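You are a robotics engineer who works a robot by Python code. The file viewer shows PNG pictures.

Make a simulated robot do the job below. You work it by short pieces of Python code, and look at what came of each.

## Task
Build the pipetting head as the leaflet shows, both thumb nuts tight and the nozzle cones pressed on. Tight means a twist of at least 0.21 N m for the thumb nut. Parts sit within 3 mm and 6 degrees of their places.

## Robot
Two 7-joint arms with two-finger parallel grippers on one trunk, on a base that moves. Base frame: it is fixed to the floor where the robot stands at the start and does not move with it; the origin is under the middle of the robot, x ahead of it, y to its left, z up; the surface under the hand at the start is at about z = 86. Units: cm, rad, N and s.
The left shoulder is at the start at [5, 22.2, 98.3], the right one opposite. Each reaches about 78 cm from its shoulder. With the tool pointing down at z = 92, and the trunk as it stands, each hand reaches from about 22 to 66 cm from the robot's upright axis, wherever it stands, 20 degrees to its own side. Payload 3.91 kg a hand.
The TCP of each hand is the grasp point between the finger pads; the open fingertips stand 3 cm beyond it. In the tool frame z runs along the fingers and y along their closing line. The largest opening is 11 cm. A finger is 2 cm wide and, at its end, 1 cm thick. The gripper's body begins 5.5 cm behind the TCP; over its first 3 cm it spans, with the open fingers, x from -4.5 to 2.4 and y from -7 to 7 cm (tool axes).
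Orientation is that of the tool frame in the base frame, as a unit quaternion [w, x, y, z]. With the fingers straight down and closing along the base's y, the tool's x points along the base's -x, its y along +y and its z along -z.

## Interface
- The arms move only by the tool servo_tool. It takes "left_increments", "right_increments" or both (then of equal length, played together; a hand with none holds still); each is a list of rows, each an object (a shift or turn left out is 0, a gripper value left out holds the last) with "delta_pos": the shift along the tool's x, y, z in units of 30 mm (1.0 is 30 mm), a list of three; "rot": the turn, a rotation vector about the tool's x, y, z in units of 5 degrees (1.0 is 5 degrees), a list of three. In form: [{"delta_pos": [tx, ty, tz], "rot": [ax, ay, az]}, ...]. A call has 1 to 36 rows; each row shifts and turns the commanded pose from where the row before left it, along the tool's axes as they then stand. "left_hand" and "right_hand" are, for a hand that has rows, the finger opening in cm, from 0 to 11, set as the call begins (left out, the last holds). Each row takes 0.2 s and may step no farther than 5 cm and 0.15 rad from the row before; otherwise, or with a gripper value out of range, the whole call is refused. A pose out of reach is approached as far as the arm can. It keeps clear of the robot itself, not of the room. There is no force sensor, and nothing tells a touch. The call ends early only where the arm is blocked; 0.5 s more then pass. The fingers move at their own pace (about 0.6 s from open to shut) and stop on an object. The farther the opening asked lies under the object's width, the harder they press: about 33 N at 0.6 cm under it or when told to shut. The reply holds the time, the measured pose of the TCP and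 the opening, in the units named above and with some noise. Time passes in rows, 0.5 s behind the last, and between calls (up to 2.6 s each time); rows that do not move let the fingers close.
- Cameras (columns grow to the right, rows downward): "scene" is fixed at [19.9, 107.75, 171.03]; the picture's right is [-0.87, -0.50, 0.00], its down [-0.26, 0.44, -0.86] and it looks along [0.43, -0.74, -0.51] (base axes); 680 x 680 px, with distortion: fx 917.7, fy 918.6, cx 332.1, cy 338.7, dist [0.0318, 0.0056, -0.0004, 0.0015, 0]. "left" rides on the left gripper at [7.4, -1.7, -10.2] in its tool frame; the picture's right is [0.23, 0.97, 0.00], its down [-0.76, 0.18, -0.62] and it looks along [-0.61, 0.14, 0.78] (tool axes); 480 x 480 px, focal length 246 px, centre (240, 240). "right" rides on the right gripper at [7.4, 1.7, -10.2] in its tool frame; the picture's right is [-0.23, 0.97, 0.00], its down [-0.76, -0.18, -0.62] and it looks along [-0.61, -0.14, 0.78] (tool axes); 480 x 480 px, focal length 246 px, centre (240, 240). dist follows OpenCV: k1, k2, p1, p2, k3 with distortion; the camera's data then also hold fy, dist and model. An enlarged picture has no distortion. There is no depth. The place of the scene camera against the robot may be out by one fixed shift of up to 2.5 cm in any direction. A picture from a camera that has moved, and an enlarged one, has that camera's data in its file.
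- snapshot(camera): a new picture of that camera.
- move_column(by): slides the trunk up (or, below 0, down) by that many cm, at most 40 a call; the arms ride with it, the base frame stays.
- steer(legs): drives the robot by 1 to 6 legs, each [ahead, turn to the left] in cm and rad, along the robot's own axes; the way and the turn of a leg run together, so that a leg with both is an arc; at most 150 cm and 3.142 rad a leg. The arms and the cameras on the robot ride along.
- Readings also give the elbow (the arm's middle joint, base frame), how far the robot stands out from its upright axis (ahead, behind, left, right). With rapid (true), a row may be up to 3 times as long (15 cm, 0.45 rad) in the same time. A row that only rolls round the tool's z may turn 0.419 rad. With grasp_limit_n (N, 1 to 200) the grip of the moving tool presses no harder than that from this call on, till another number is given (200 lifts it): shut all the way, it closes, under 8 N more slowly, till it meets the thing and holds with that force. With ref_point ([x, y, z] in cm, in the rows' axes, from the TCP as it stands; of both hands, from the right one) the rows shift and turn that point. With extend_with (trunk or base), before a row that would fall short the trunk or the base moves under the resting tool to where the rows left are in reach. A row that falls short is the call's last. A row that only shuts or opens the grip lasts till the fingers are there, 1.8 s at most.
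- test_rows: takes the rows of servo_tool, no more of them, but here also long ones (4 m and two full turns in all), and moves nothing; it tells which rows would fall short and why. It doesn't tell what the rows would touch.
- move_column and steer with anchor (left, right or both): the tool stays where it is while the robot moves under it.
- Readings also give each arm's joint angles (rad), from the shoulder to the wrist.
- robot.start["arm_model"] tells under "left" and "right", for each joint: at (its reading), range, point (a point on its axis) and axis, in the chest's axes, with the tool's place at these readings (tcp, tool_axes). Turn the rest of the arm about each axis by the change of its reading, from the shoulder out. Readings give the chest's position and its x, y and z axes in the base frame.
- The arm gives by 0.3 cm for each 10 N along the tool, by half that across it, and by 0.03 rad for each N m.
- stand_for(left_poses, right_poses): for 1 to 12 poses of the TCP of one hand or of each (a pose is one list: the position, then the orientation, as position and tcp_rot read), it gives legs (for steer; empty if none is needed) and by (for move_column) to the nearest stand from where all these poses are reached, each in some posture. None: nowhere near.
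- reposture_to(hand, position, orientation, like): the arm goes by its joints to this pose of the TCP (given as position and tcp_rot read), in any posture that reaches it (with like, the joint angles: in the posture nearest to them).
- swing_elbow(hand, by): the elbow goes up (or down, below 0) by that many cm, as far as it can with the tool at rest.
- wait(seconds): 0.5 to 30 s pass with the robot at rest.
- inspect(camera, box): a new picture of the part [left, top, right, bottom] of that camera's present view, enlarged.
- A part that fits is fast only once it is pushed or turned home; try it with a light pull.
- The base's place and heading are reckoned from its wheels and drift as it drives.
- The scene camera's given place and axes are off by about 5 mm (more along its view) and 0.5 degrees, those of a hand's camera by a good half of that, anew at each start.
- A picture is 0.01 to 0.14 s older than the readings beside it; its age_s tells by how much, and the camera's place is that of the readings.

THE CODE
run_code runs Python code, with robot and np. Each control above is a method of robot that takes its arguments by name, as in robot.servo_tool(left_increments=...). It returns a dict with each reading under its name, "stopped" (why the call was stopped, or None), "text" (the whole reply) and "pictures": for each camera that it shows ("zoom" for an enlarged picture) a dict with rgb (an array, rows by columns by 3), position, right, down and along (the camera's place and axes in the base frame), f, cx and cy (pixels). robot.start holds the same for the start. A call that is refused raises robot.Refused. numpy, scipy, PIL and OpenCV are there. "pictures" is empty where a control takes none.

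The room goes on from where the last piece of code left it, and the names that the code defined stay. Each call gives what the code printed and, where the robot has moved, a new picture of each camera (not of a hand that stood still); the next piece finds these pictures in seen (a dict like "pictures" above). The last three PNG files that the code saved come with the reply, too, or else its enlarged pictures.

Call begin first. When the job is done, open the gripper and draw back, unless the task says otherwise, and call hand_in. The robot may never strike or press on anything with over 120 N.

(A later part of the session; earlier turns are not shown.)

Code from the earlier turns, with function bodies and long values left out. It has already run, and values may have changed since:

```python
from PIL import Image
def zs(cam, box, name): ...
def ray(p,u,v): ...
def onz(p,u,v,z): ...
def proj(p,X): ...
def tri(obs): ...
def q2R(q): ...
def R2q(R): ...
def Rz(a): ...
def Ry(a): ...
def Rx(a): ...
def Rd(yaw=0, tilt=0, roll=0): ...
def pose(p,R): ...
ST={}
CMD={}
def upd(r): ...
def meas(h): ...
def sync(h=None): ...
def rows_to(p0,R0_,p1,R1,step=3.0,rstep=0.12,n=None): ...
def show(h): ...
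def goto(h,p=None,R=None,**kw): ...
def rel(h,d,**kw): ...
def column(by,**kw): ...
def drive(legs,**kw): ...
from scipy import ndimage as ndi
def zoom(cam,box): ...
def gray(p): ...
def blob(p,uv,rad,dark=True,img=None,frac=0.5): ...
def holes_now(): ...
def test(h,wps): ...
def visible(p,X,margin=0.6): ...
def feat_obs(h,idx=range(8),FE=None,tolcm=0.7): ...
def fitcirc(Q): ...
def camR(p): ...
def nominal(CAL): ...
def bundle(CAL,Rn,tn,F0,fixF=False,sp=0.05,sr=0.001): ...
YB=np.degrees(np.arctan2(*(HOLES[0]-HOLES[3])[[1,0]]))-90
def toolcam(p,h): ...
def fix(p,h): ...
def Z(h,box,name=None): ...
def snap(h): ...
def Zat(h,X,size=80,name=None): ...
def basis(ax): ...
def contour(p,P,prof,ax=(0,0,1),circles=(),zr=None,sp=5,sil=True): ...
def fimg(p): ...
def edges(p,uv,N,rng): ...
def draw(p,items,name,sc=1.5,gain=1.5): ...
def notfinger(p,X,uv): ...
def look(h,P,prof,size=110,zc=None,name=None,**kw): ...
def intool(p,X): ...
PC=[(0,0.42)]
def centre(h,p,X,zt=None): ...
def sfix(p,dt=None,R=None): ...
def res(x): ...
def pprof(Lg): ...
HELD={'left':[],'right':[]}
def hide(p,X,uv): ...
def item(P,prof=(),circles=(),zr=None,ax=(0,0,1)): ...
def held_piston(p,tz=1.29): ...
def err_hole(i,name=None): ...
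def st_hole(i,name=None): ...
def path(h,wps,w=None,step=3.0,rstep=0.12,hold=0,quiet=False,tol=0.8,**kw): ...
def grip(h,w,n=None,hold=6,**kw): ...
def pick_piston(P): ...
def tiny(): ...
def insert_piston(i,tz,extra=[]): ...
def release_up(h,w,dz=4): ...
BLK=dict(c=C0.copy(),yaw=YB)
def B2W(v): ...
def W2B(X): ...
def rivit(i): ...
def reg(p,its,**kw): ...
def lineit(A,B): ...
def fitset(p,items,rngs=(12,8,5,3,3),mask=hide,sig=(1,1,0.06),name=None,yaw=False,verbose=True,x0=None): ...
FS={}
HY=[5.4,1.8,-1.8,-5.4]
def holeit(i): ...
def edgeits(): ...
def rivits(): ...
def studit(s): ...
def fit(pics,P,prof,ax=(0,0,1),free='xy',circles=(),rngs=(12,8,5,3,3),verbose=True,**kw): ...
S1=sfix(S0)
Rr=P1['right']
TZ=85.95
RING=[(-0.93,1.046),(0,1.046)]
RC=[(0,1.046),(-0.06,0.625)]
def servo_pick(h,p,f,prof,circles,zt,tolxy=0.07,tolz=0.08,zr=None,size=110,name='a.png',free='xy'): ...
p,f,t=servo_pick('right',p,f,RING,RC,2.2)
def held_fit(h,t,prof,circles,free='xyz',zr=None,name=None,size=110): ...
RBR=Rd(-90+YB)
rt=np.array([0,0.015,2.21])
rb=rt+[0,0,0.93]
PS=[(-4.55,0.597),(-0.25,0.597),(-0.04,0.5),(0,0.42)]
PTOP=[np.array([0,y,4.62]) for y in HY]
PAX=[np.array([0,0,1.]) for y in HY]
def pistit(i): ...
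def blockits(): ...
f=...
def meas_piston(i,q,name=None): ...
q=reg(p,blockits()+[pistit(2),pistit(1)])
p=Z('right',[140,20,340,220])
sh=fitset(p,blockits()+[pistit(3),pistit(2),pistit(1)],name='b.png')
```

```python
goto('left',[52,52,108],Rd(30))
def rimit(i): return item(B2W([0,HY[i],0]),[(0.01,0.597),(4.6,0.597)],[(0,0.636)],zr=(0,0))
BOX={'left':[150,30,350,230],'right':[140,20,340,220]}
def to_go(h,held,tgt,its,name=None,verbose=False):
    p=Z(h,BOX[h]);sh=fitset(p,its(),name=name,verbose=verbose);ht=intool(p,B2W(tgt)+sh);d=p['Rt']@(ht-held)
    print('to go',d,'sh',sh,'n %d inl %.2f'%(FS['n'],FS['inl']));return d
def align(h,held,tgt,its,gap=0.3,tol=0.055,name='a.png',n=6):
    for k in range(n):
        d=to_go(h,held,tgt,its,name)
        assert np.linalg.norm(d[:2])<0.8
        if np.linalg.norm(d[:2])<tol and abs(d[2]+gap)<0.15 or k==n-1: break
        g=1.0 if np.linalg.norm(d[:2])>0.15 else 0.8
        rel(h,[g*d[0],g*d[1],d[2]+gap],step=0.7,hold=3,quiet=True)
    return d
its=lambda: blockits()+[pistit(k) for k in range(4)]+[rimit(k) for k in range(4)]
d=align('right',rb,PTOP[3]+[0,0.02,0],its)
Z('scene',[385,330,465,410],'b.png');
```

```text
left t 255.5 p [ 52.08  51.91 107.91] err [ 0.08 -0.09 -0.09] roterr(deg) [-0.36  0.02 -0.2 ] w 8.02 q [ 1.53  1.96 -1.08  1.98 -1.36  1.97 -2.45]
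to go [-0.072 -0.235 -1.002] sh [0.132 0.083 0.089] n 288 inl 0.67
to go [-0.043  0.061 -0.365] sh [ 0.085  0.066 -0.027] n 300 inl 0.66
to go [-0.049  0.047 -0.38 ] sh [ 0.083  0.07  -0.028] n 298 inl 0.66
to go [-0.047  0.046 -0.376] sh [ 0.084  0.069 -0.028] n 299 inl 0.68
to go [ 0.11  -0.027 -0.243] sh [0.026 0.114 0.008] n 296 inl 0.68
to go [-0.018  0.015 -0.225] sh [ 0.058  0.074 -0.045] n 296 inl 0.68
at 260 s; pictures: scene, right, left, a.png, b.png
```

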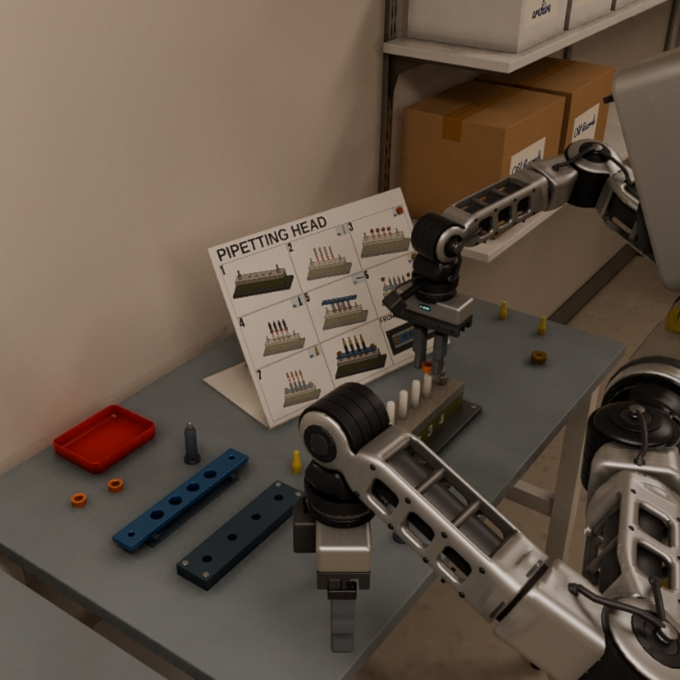

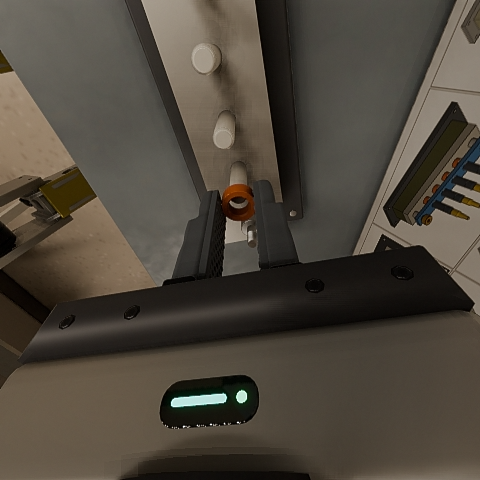

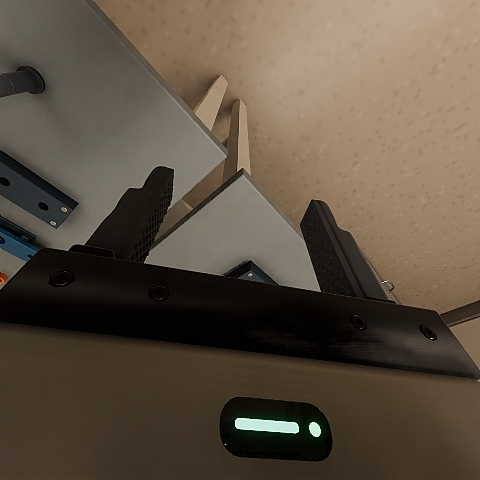

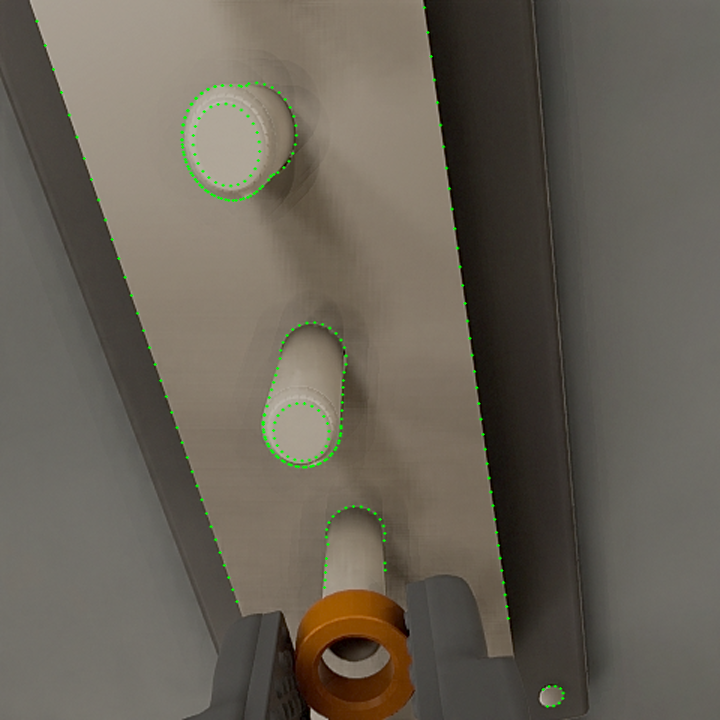

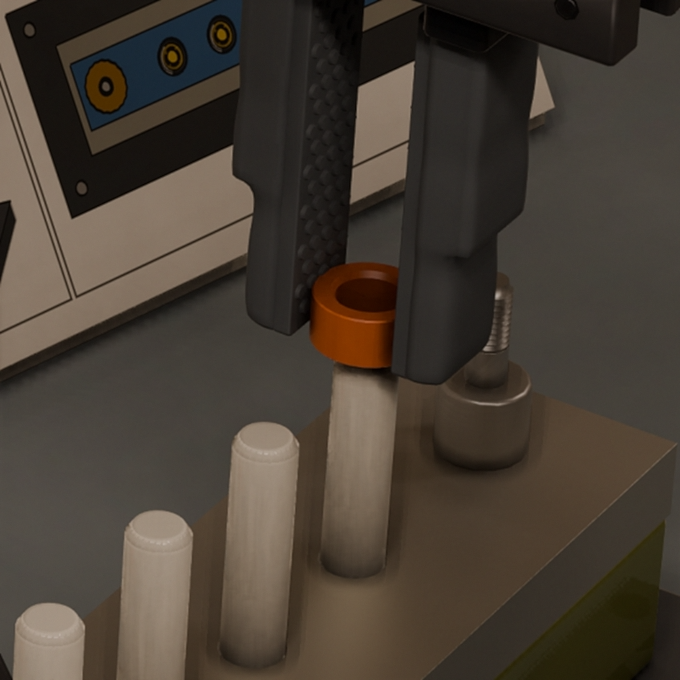

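```python
rel('right',[0,0,d[2]-1.0],step=0.25,hold=2)
d=to_go('right',rb,PTOP[3],its,'a.png')
print(held_fit('right',rt,RING,RC[:1],'xyz'))
Z('scene',[385,330,465,410],'b.png');
```

```text
right t 261.6 p [67.83 -4.58 99.19] err [ 0.212 -0.108  0.185] roterr(deg) [0.09 0.08 0.03] w 1.94 q [ 1.91  0.34 -1.86  1.66 -1.26  1.38 -0.32]
to go [-0.077  0.169  0.818] sh [ 0.084 -0.017  0.027] n 301 inl 0.54
fit [67.869 -4.541 96.869] tilt deg [-0.12  0.05] dr 0.000 n 121 inl 0.95 med 0.12
(array([-0.017,  0.013,  2.237]), array([-0.,  0., -1.]))
at 262 s; pictures: scene, right, a.png, b.png
```

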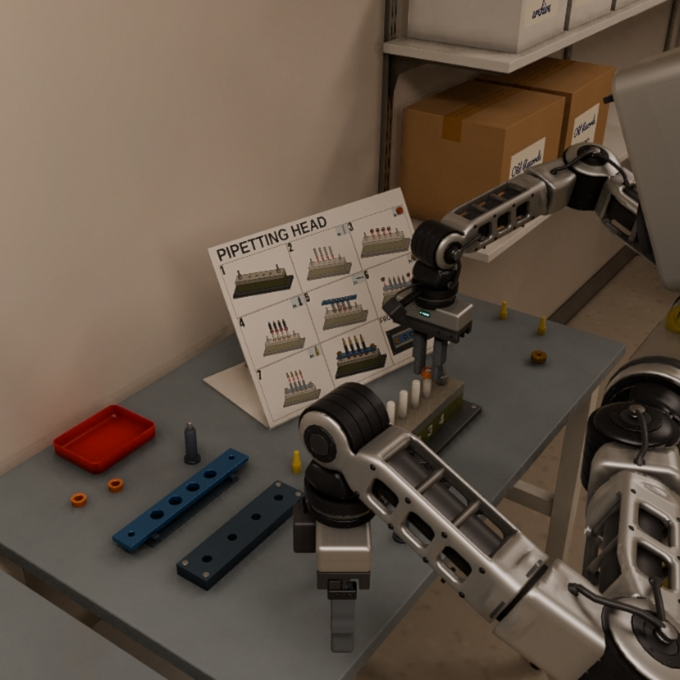

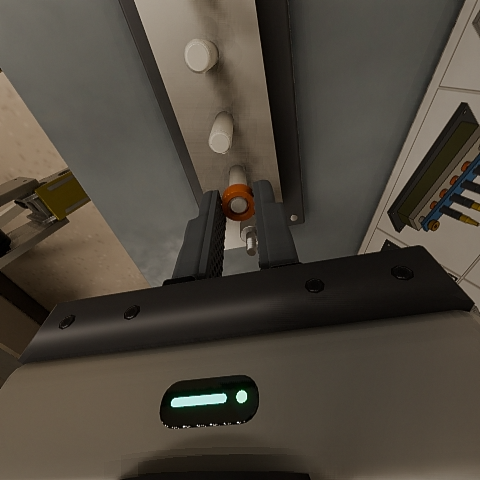

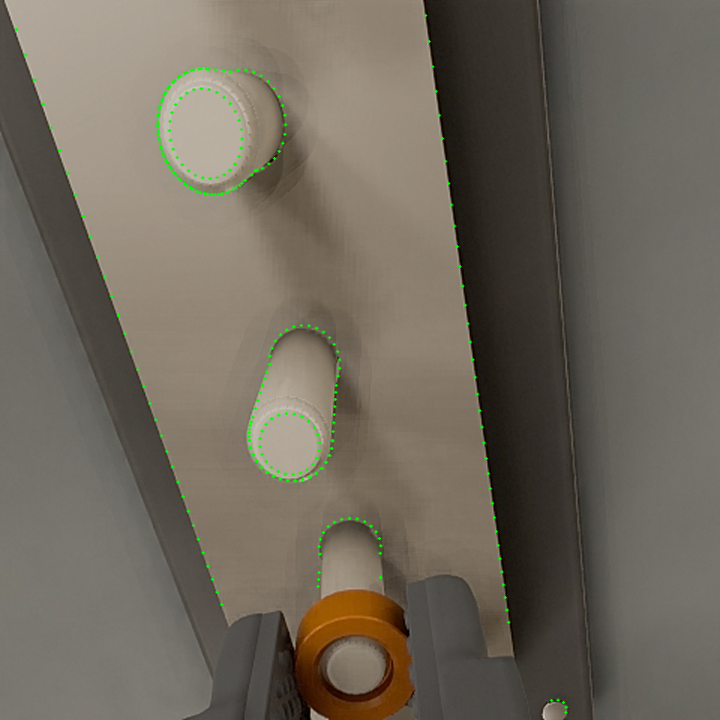

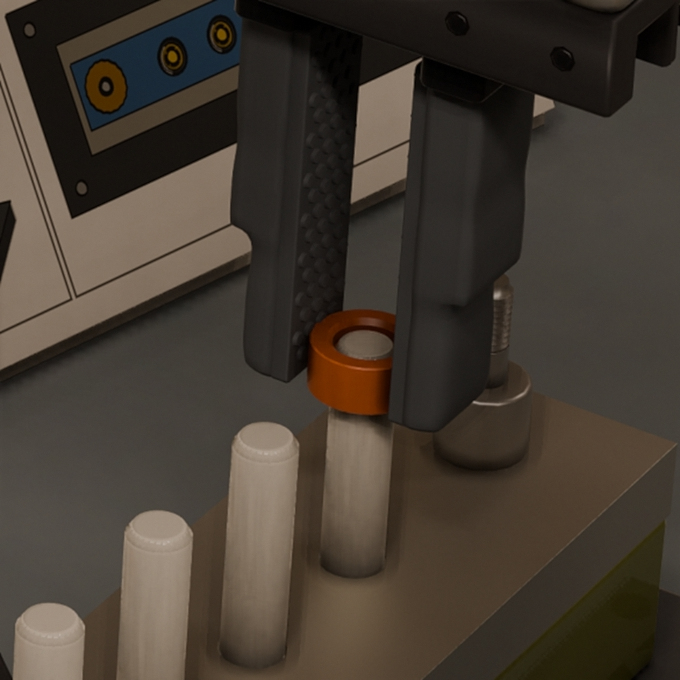

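```python
def slide(h,held,tgt,its,d,depth,stepz=1.2,over=0.15,name='a.png'):
    """d: last to_go (d[2] = present depth). go on to 'depth' and a little over"""
    for k in range(8):
        rem=depth-d[2]
        dz=min(stepz,rem+over);last=dz<stepz
        z0=d[2]
        rel(h,[0.6*d[0],0.6*d[1],-dz],step=0.4,hold=2,quiet=True,tol=1.2)
        d=to_go(h,held,tgt,its,name)
        if last: break
        if d[2]-z0<dz-0.45: print('RESISTS');break
    show(h);return d
d=slide('right',rb,PTOP[3],its,d,4.62)
print(held_fit('right',rt,RING,RC[:1],'xyz'))
Z('scene',[385,335,465,415],'b.png');
```

```text
to go [-0.101  0.022  1.966] sh [ 0.054  0.032 -0.058] n 335 inl 0.50
to go [ 0.131 -0.019  3.311] sh [ 0.057  0.121 -0.048] n 331 inl 0.53
to go [0.026 0.084 4.535] sh [ 0.056 -0.053  0.009] n 350 inl 0.50
to go [0.025 0.08  4.573] sh [ 0.057 -0.054  0.007] n 351 inl 0.51
right t 266.3 p [67.68 -4.49 95.28] err [ 0.074 -0.172  0.11 ] roterr(deg) [0.   0.   0.03] w 1.94 q [ 1.85  0.34 -1.9   1.68 -1.33  1.31 -0.3 ]
fit [67.728 -4.508 93.048] tilt deg [-0.21 -0.08] dr 0.000 n 97 inl 0.86 med 0.23
(array([-0.036,  0.005,  2.283]), array([ 0.,  0., -1.]))
at 266 s; pictures: scene, right, a.png, b.png
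```

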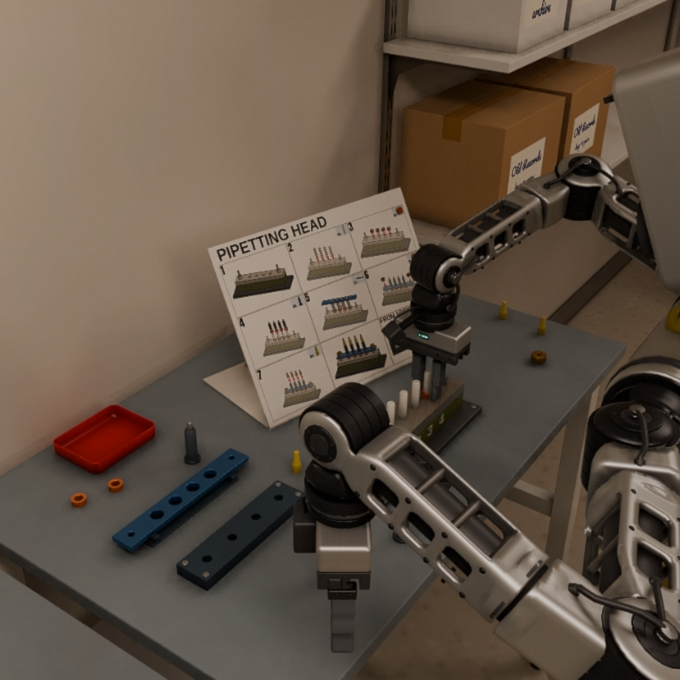

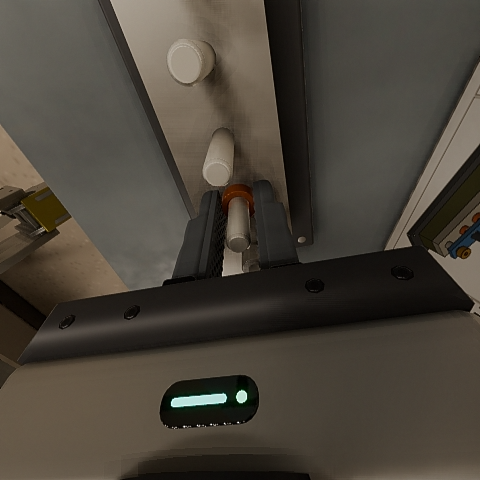

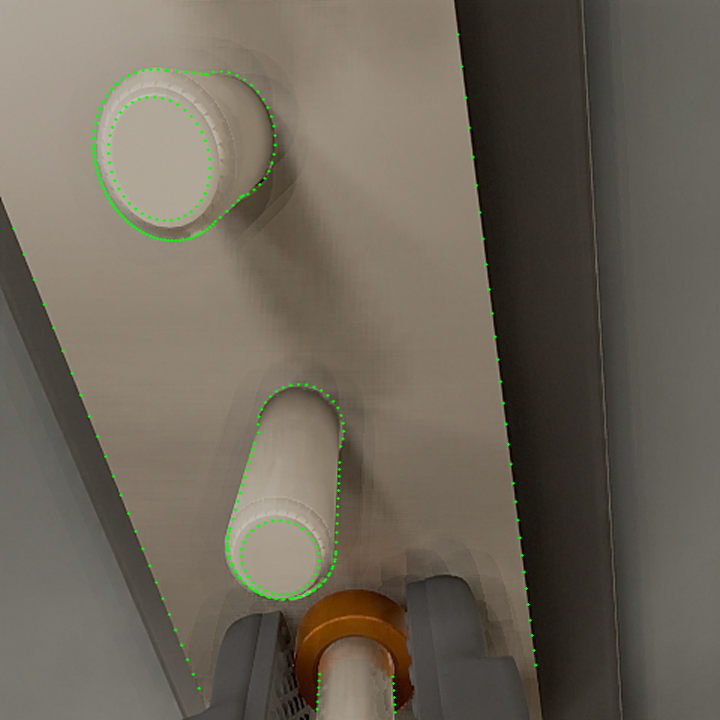

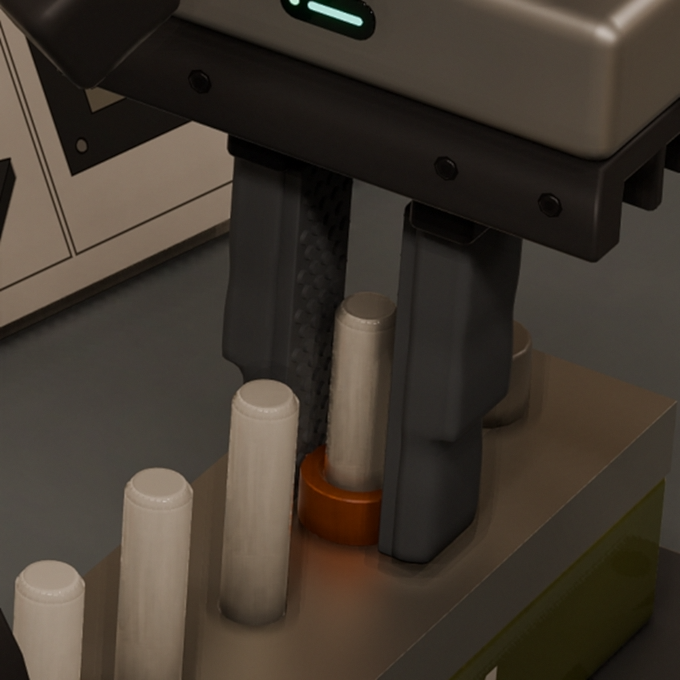

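```python
release_up('right',3.6,dz=7)
path('right',[([66,-10,108],None),([62,-40,114],Rd(-25,25))],w=11,hold=2)
V1=snap('right')
goto('right',[50,-56,108],Rd(0,15),hold=2)
V2=snap('right')
Image.fromarray(np.hstack([draw(V1,[],None,sc=2)[:640],draw(V2,[],None,sc=2)[:640]])).save('a.png')
print('leg foot',onz(S1,538,666,0))
print('shelf corner',tri([(S1,491,258),(Rr,96,196)]))
```

```text
right t 272.5 p [ 62.04 -40.1  113.94] err [ 0.04 -0.1  -0.06] roterr(deg) [0.12 0.14 0.07] w 10.97 q [ 2.24  1.38 -1.71  1.93 -1.6   1.74 -2.3 ]
EXTRA {'right hand out of reach, approached as far as the arm can': 'row 5 (row 5: joint 7 at its end (1 is at the shoulder); short by 0.8 cm and 0.017 rad)'}
t: 274.0
left_position: [52.02, 51.93, 107.68]
left_tcp_rot: [-0.002, -0.257, 0.966, -0.003]
left_grip_width: 8.02
left_joint angles: [1.529, 1.957, -1.086, 1.984, -1.361, 1.97, -2.447]
left_elbow: [25.98, 54.67, 115.03]
right_position: [53.88, -50.88, 109.62]
right_tcp_rot: [0.157, 0.071, 0.985, -0.014]
right_grip_width: 10.97
right_joint angles: [2.199, 1.707, -1.646, 1.799, -1.58, 1.808, -3.009]
right_elbow: [23.6, -48.11, 112.38]
right hand out of reach, approached as far as the arm can: row 5 (row 5: joint 7 at its end (1 is at the shoulder); short by 0.8 cm and 0.017 rad)
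right joints allow a turn about the tool's z of: [5.934, 0.0]
trunk travel left (down, up): [-38.0, 10.2]
robot x, y, heading: [24.77, 3.62, -0.099]
stands out: [36.4, 29.3, 56.6, 58.7]
chest position: [25.38, 3.94, 113.8]
chest axes: [[0.995, -0.0995, 0.0], [0.0995, 0.995, 0.0], [0.0, 0.0, 1.0]]
Traceback (most recent call last):
  File "code53", line 5, in <module>
    goto('right',[50,-56,108],Rd(0,15),hold=2)
    ~~~~^^^^^^^^^^^^^^^^^^^^^^^^^^^^^^^^^^^^^^
  File "code6", line 47, in goto
    def goto(h,p=None,R=None,**kw): return path(h,[(p,R)],**kw)
                                           ~~~~^^^^^^^^^^^^^^^^
  File "code35", line 18, in path
    print(r['text']); sync(h); raise RuntimeError('move did not complete')
                               ^^^^^^^^^^^^^^^^^^^^^^^^^^^^^^^^^^^^^^^^^^^
RuntimeError: move did not complete
at 274 s; pictures: scene, right
```

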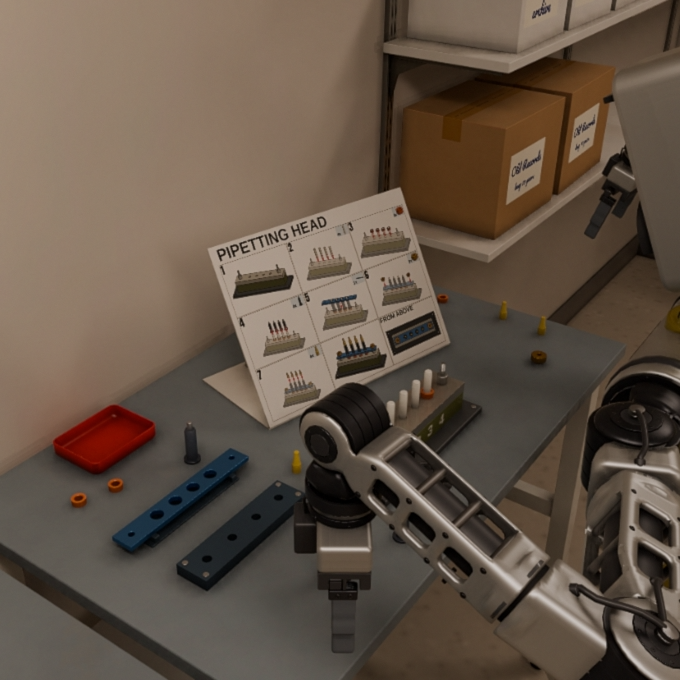

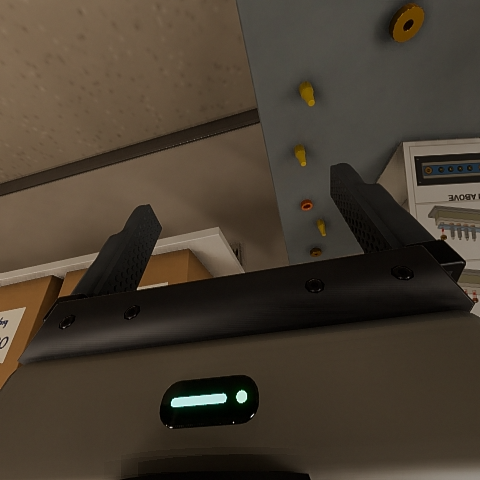

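```python
V2=snap('right')
Image.fromarray(np.hstack([draw(V1,[],None,sc=2)[:640],draw(V2,[],None,sc=2)[:640]])).save('a.png')
print('leg foot',onz(S1,538,666,0))
print('shelf corner',tri([(S1,491,255),(Rr,96,196)]),tri([(S1,491,255),(V2,218,227)]))
print('upper shelf', tri([(S1,491,255),(V2,218,227)])[0])
for nm,uv in dict(nut1=(408,25),cone3=(307,90),cone2=(301,152),ring4=(307,206),cone4=(321,225),nut2=(316,252)).items(): print(nm,onz(V2,*uv,86.5))
print('table side',onz(V2,238,0,TZ),onz(V2,287,255,TZ))
print('wall',onz(V2,257,122,0),onz(V2,0,195,0),onz(V2,0,183,0))
```

```text
leg foot [ 51.761 -43.194   0.   ]
shelf corner (array([ 78.806, -61.69 ,  90.271]), [0.49350588621388686, 0.4935058862138587]) (array([ 79.332, -63.483,  89.222]), [0.6855565616022755, 0.6855565616022875])
upper shelf [ 79.332 -63.483  89.222]
nut1 [ 58.793 -32.884  86.5  ]
cone3 [ 61.2   -43.378  86.5  ]
cone2 [ 69.843 -45.425  86.5  ]
ring4 [ 82.808 -46.256  86.5  ]
cone4 [ 90.458 -44.273  86.5  ]
nut2 [101.999 -46.528  86.5  ]
table side [ 50.911 -48.297  85.95 ] [101.098 -53.771  85.95 ]
wall [115.625 -57.332   0.   ] [  99.101 -220.493    0.   ] [  92.778 -210.042    0.   ]
at 274 s; pictures: a.png
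```

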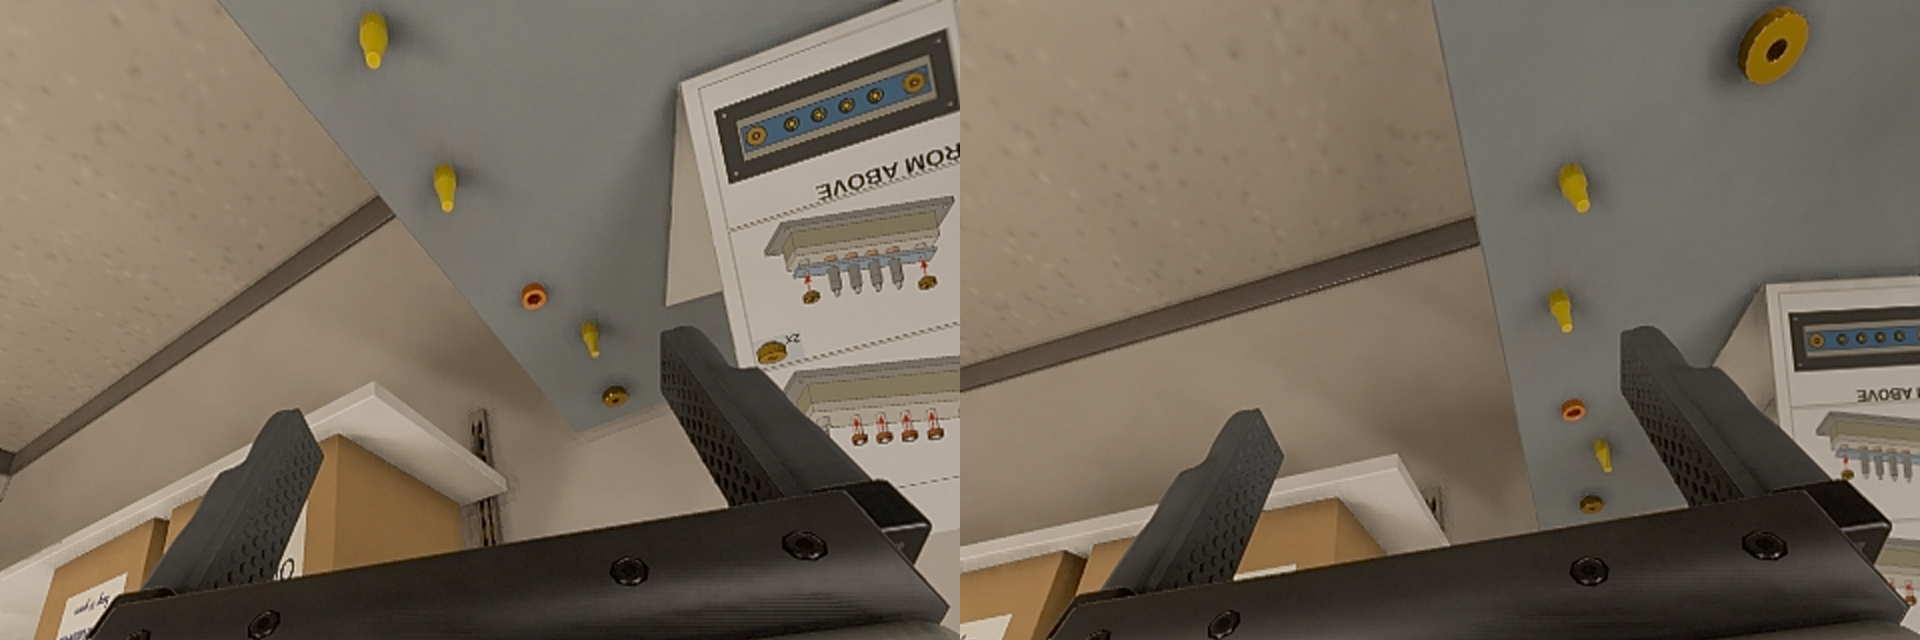

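```python
def base():
    x,y,a=ST['robot x, y, heading'];return np.array([x,y,0.]),np.degrees(a)
def tuck(h,z=109):
    b,a=base();s=1 if h=='left' else -1
    p=b+Rz(a)@[38,s*24,0];p[2]=z
    goto(h,p,Rd(a+s*45),quiet=True)
tuck('right');tuck('left')
def wrap(a): return (a+np.pi)%(2*np.pi)-np.pi
def legs_via(pts,final):
    """pts: list of (x,y,reverse)"""
    b,a=base();p=b[:2].copy();a=np.radians(a);L=[]
    for x,y,rev in pts:
        d=np.array([x,y])-p;t=np.arctan2(d[1],d[0])+(np.pi if rev else 0)
        dt=wrap(t-a)
        if abs(dt)>0.003: L.append([0,float(dt)])
        L.append([float(np.linalg.norm(d))*(-1 if rev else 1),0]);a=t;p=np.array([x,y],float)
    if final is not None:
        dt=wrap(np.radians(final)-a)
        if abs(dt)>0.003: L.append([0,float(dt)])
    return L
L=legs_via([(10,-15.5,True)],10);print(L)
drive(L);
```

```text
[[0, 1.0120565909489692], [-24.160449085230184, 0], [0, -0.7385236657495362]]
t: 285.5
left_position: [44.5, 14.2, 108.75]
left_tcp_rot: [0.0, -0.446, 0.895, -0.003]
left_grip_width: 8.02
left_joint angles: [1.785, 1.007, -1.347, 1.984, -1.29, 1.883, -1.321]
left_elbow: [26.15, 34.36, 118.08]
right_position: [51.38, -33.4, 109.46]
right_tcp_rot: [0.0, 0.317, 0.948, 0.0]
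right_grip_width: 10.97
right_joint angles: [2.044, 1.012, -1.642, 1.96, -1.21, 1.78, -1.379]
right_elbow: [37.2, -57.69, 121.78]
trunk travel left (down, up): [-38.2, 10.1]
robot x, y, heading: [10.32, -14.88, 0.137]
stands out: [43.5, 29.3, 52.9, 52.7]
chest position: [10.54, -14.56, 113.95]
chest axes: [[0.9903, 0.1389, 0.0], [-0.1389, 0.9903, -0.0002], [0.0, 0.0002, 1.0]]
at 286 s; pictures: scene, right, left
```

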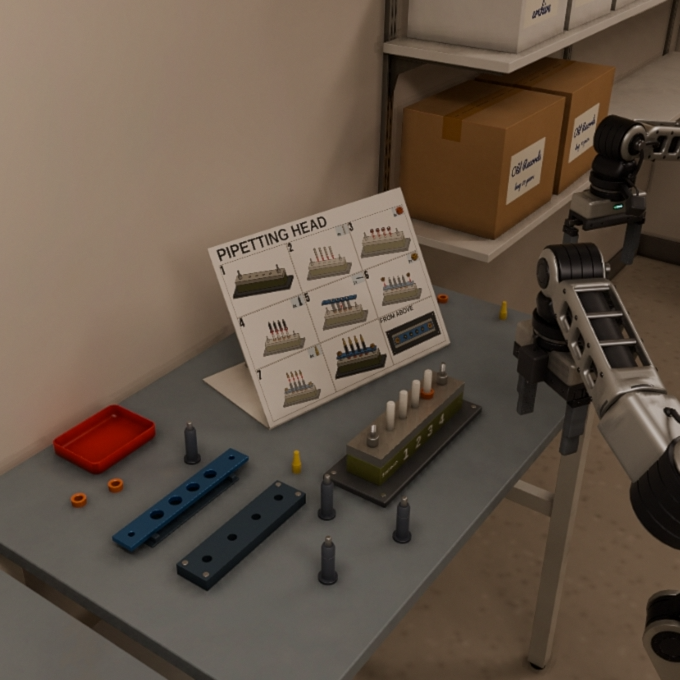

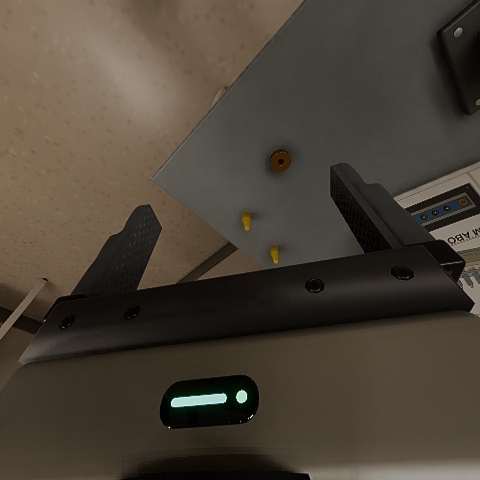

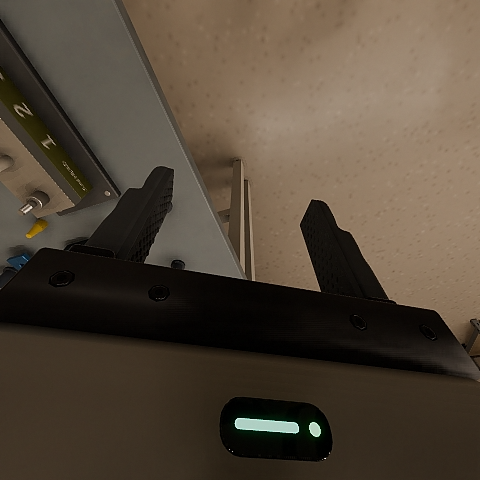

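```python
s=snap('right');print('nut1',onz(s,280,161,87.3),'was',onz(V2,408,24,87.3),'corner',onz(s,152,179,TZ))
rel('right',[-6,-2,-2],quiet=True)
L=legs_via([(34.5,-11.5,False)],18);print(L)
drive(L);
```

```text
nut1 [ 58.575 -33.546  87.3  ] was [ 58.318 -33.282  87.3  ] corner [ 46.583 -47.867  85.95 ]
[[24.416480090299668, 0], [0, 0.17486863404461062]]
t: 289.2
left_position: [62.94, 23.12, 108.69]
left_tcp_rot: [0.001, -0.524, 0.852, -0.002]
left_grip_width: 8.02
left_joint angles: [1.81, 0.998, -1.349, 1.972, -1.272, 1.895, -1.319]
left_elbow: [41.09, 39.79, 117.8]
right_position: [72.49, -25.34, 107.32]
right_tcp_rot: [-0.001, 0.231, 0.973, -0.001]
right_grip_width: 10.97
right_joint angles: [2.063, 1.176, -1.602, 2.21, -1.162, 1.794, -1.281]
right_elbow: [66.04, -52.54, 119.18]
trunk travel left (down, up): [-37.3, 10.9]
robot x, y, heading: [34.57, -11.12, 0.321]
stands out: [43.2, 29.3, 52.8, 55.1]
chest position: [34.67, -11.07, 113.22]
chest axes: [[0.9497, 0.3133, 0.0], [-0.3133, 0.9497, 0.0004], [0.0001, -0.0003, 1.0]]
at 289 s; pictures: scene, right, left
```

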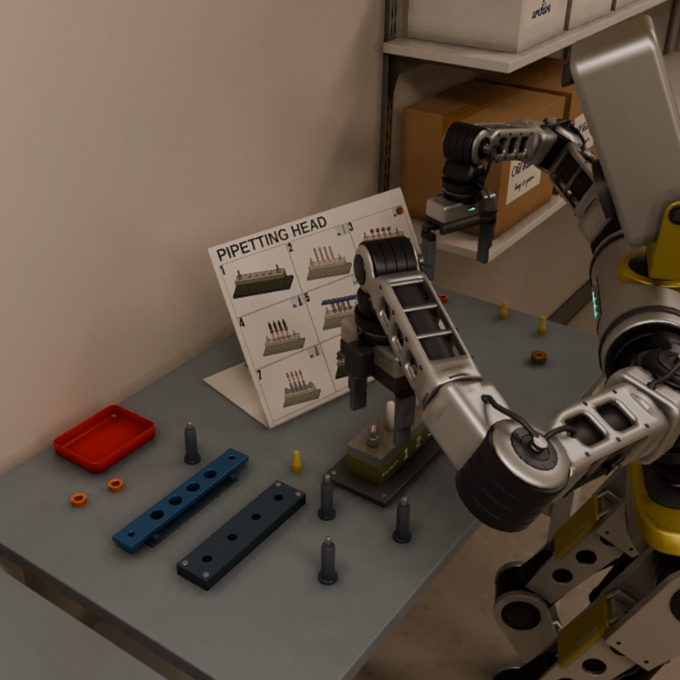

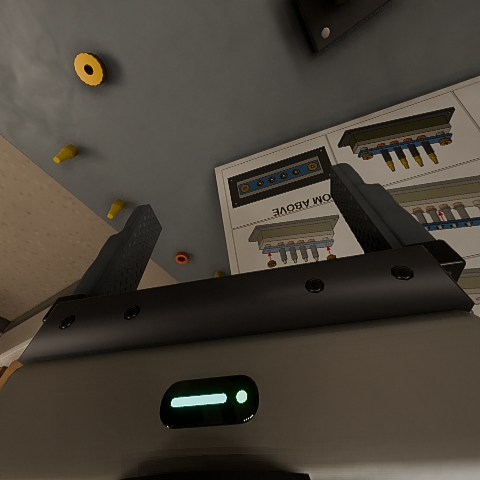

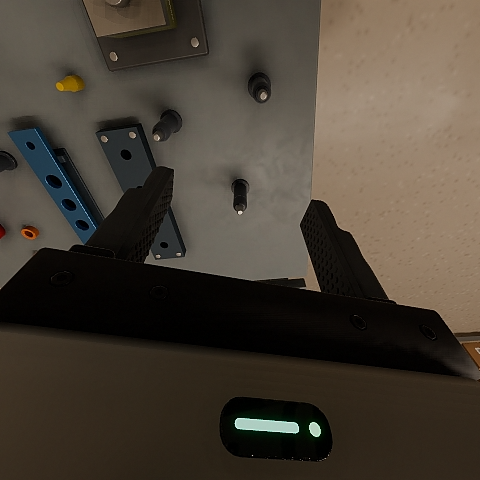

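```python
RINGON=[False,False,False,True]
def ringit(i): return item(B2W([0,HY[i],0.93]),RING,RC[:1])
def its(): return blockits()+[pistit(k) for k in range(4)]+[ringit(k) if RINGON[k] else rimit(k) for k in range(4)]
def relocate(h,its,box=[80,0,400,320],name='a.png'):
    p=Z(h,box)
    x=fitset(p,edgeits()+rivits(),rngs=(20,14,10,6),sig=(2,2,0.06),yaw=True)
    for k in range(2):
        cen=FS['cen'];BLK['c']=(BLK['c']-cen)@Rz(np.degrees(x[3])).T+cen+[x[0],x[1],0];BLK['yaw']+=np.degrees(x[3])
        if k==0: x=fitset(p,its(),rngs=(6,4,3,3),sig=(2,2,0.06),yaw=True,name=name)
    print(BLK)
path('right',[([68,-12,107],Rd(-60)),([67.5,-3,107],RBR)],w=11,hold=3)
relocate('right',its)
```

```text
right t 292.0 p [ 67.8   -2.85 107.24] err [0.3  0.15 0.24] roterr(deg) [-0.02 -0.32  0.03] w 10.97 q [ 2.13  0.36 -1.72  1.9  -1.06  1.47  0.32]
set shift [ 0.424 -0.32   0.044] yaw -0.18 n 169 inl 0.95 med 0.16
set shift [0.005 0.011 0.053] yaw -0.09 n 430 inl 0.79 med 0.31
{'c': array([68.694,  0.724, 92.136]), 'yaw': np.float64(-6.13335875333032)}
at 292 s; pictures: scene, right, a.png
```

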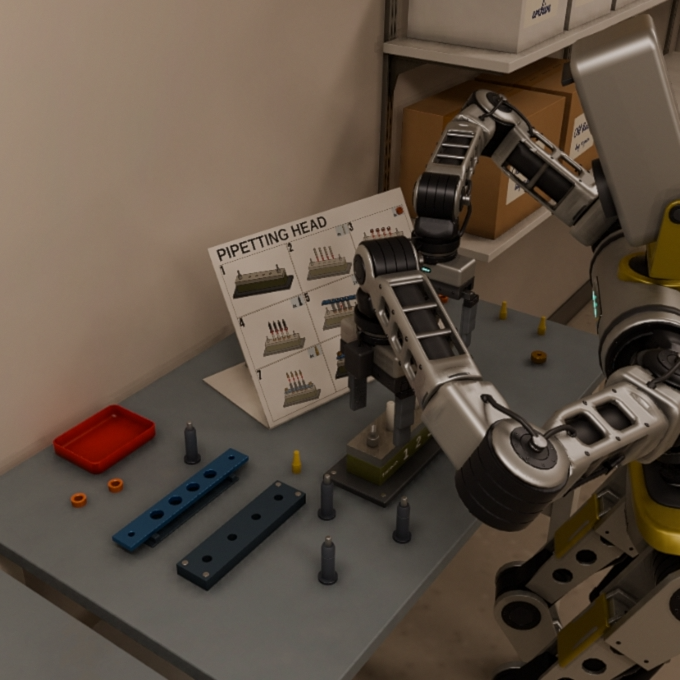

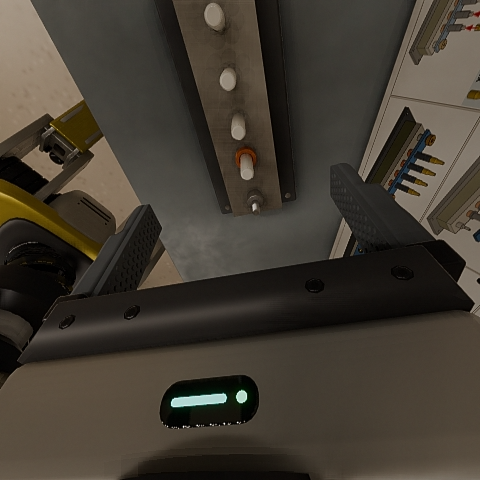

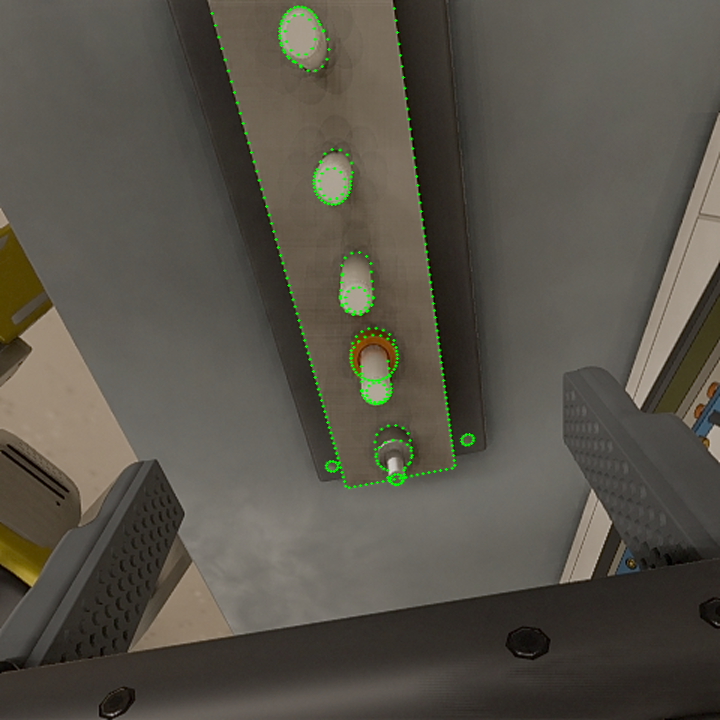

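```python
RBR=Rd(-90+BLK['yaw']);RB=Rd(90+BLK['yaw'])
def colorfind(p,kind):
    a=p['rgb'].astype(float)+1;r,g,b=a[...,0],a[...,1],a[...,2]
    m={'orange':(r>1.6*g)&(g>1.8*b)&(r>60),'yellow':(r>2.5*b)&(g>2.2*b)&(r<1.5*g)&(r>60)}[kind]
    l,n=ndi.label(ndi.binary_opening(m,iterations=1));return [(np.array(ndi.center_of_mass(l==k)[::-1])+0.5,(l==k).sum()) for k in range(1,n+1)]
def find_near(h,X,kind,zc):
    s=snap(h);c=[(onz(s,*uv,zc),n) for uv,n in colorfind(s,kind) if n>15]
    c.sort(key=lambda a:np.linalg.norm(a[0][:2]-np.array(X)[:2]));assert np.linalg.norm(c[0][0][:2]-np.array(X)[:2])<2.5;return c[0][0]
path('right',[([69,-25,106],Rd(-50)),([74,-45,102],Rd(-20)),([82,-46.7,96],Rd(-20))],w=4.2,hold=2)
print(ST['right_elbow'])
X=find_near('right',[83,-46.7],'orange',TZ+0.55);X[2]=TZ+0.93;print(X)
goto('right',X+[0,0,4.5],hold=3)
p,f=look('right',X,RING,circles=RC,name='a.png',rngs=(16,12,8,5,3,3));print(intool(p,f[0]));fit(p,f[0],RING,circles=RC,free='xyz');print(ST['right_elbow'])
```

```text
right t 296.5 p [ 82.57 -46.77  96.19] err [ 0.57 -0.07  0.19] roterr(deg) [-0.17 -0.32 -0.04] w 4.34 q [ 1.84  1.62 -1.74  1.81 -1.57  1.66 -2.29]
[55.95, -59.14, 112.45]
[ 83.003 -46.642  86.88 ]
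right t 297.6 p [ 83.25 -46.64  91.73] err [0.247 0.002 0.35 ] roterr(deg) [-0.13 -0.09  0.19] w 4.34 q [ 1.74  1.6  -1.81  1.77 -1.59  1.51 -2.3 ]
fit [ 82.923 -46.644  86.88 ] tilt deg [0. 0.] dr 0.000 n 229 inl 0.98 med 0.18
[ 0.321 -0.047  4.837]
fit [ 82.903 -46.631  86.931] tilt deg [0. 0.] dr 0.000 n 230 inl 0.98 med 0.09
[56.88, -58.67, 112.48]
at 298 s; pictures: scene, right, a.png
```

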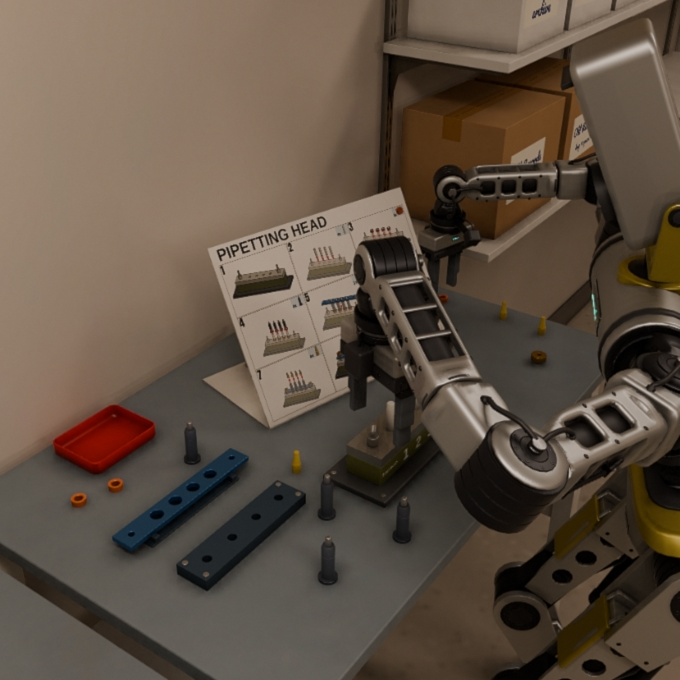

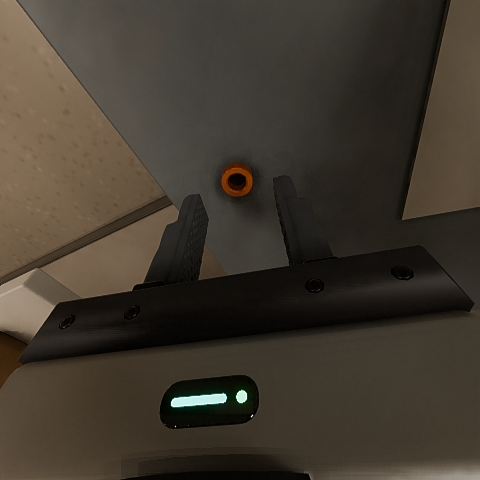

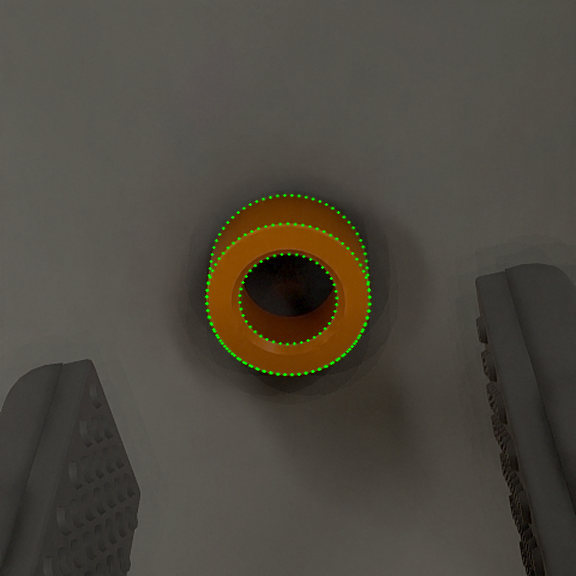

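```python
def shift_cmd(h,d): CMD[h]=(CMD[h][0]+np.array(d,float),CMD[h][1])
shift_cmd('right',[0.3,0,0.22])
def pick_ring(h,p,f):
    p,f,t=servo_pick(h,p,f,RING,RC,2.25,free='xyz',tolz=0.1)
    grip(h,0,12);assert 1.8<ST[h+'_grip_width']<2.15
    rel(h,[0,0,3],step=1.5,hold=2,quiet=True)
    rt,_=held_fit(h,t,RING,RC,'xyz',name='b.png');print('ring in tool',rt)
    HELD[h]=[((-1.1,-1.1,rt[2]-0.05),(1.1,1.1,rt[2]+1.0))]
    return rt
rt=pick_ring('right',p,f);rb=rt+[0,0,0.93]
path('right',[([82,-47,97],None),([73,-45,103],None),([69,-25,105],Rd(-50)),(B2W([0,HY[2]-2.6,4.62+rb[2]+1.8]),RBR)],hold=3)
p=Z('right',BOX['right']);q=reg(p,its());dp=meas_piston(2,q)
goto('right',B2W([0,HY[2],4.62+rb[2]+1.0]),hold=3)
d=align('right',rb,PTOP[2]+dp*0.7,its)
```

```text
in tool [-0.087 -0.079  2.54 ]
in tool [-0.09  -0.065  2.311]
in tool [-0.031  0.106  2.178]
in tool [0.031 0.034 2.175]
right t 304.8 p [ 82.81 -46.59  89.04] err [-0.334  0.083 -0.035] roterr(deg) [-0.13 -0.09  0.19] w 2.06 q [ 1.69  1.6  -1.84  1.78 -1.61  1.42 -2.29]
fit [ 82.851 -46.73   89.744] tilt deg [-0.06  0.11] dr 0.000 n 199 inl 0.94 med 0.18
ring in tool [0.005 0.01  2.218]
right t 310.6 p [ 67.87  -3.33 101.71] err [-0.354  0.321  0.005] roterr(deg) [-0.41 -0.06 -0.03] w 2.06 q [ 1.9   0.39 -1.64  1.96 -1.26  1.52  0.41]
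set shift [-0.109 -0.05   0.013] yaw -0.00 n 303 inl 0.75 med 0.50
fit [68.492 -1.054 96.756] tilt deg [0. 0.] dr 0.000 n 60 inl 0.78 med 0.25
piston 2 [-0.011  0.01   0.   ]
right t 311.5 p [ 68.05  -0.72 100.78] err [-0.452  0.346 -0.125] roterr(deg) [-0.01 -0.16 -0.19] w 2.06 q [ 1.87  0.31 -1.66  1.89 -1.3   1.49  0.41]
to go [ 0.21  -0.291 -0.875] sh [-0.149  0.016 -0.048] n 282 inl 0.84
to go [-0.073  0.156 -0.353] sh [-0.045  0.047 -0.022] n 290 inl 0.78
to go [-0.076 -0.063 -0.254] sh [-0.097 -0.068  0.06 ] n 287 inl 0.82
to go [ 0.02  -0.009 -0.322] sh [ 0.079  0.012 -0.052] n 289 inl 0.78
at 314 s; pictures: scene, right, b.png, a.png
```

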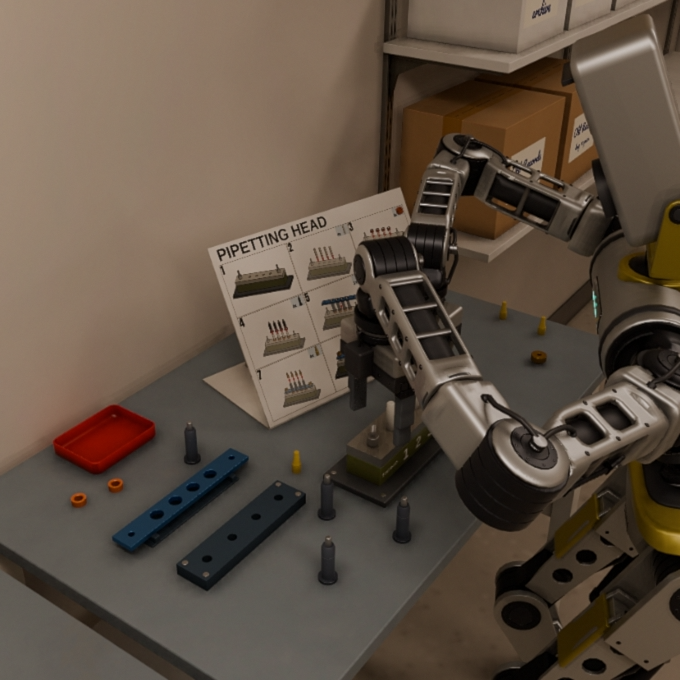

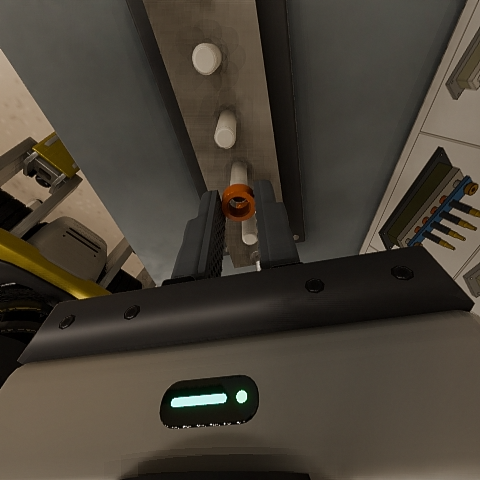

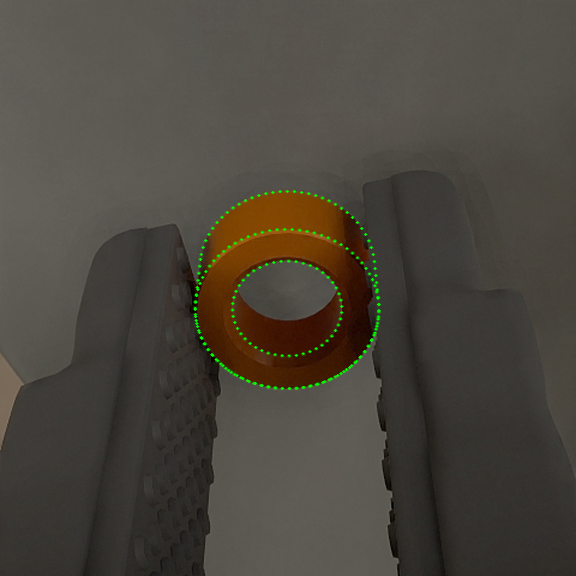

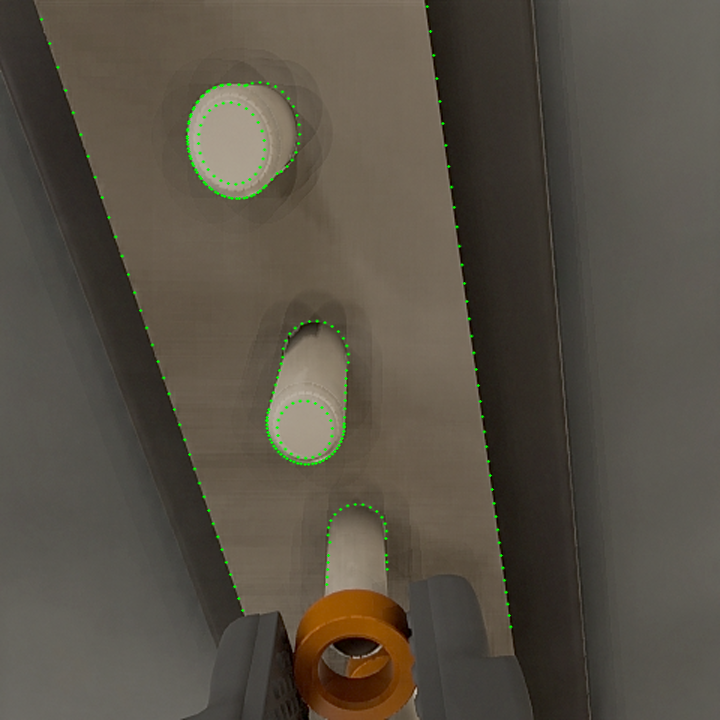

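```python
def put_ring(h,i,d,rt):
    rb=rt+[0,0,0.93]
    rel(h,[0,0,d[2]-1.0],step=0.25,hold=2,quiet=True,tol=1.2)
    d=to_go(h,rb,PTOP[i],its,'a.png');r2,_=held_fit(h,rt,RING,RC[:1],'xyz');print(r2)
    assert d[2]>0.6 and abs(r2[2]-rt[2])<0.2
    d=slide(h,rb,PTOP[i],its,d,4.62)
    assert d[2]>4.4
    RINGON[i]=True
    release_up(h,3.6,dz=7)
put_ring('right',2,d,rt)
p=Z('right',BOX['right']);fitset(p,its(),name='a.png');
```

```text
to go [0.052 0.104 0.947] sh [-0.06  -0.02  -0.017] n 295 inl 0.78
fit [68.391 -1.183 96.757] tilt deg [-0.18 -0.08] dr 0.000 n 143 inl 0.94 med 0.16
[0.013 0.013 2.184]
to go [0.035 0.064 2.205] sh [-0.029  0.01  -0.015] n 333 inl 0.71
to go [0.006 0.08  3.326] sh [-0.043  0.023  0.05 ] n 326 inl 0.70
to go [ 0.036 -0.02   4.573] sh [-0.014  0.018 -0.038] n 343 inl 0.75
to go [-0.053 -0.     4.647] sh [-0.007  0.021 -0.039] n 340 inl 0.74
right t 320.5 p [68.5  -1.04 95.2 ] err [-0.156  0.075 -0.004] roterr(deg) [ 0.15 -0.17 -0.19] w 2.06 q [ 1.78  0.31 -1.74  1.92 -1.43  1.4   0.44]
set shift [-0.08  -0.055  0.1  ] yaw -0.00 n 468 inl 0.70 med 0.58
at 323 s; pictures: scene, right, a.png
```

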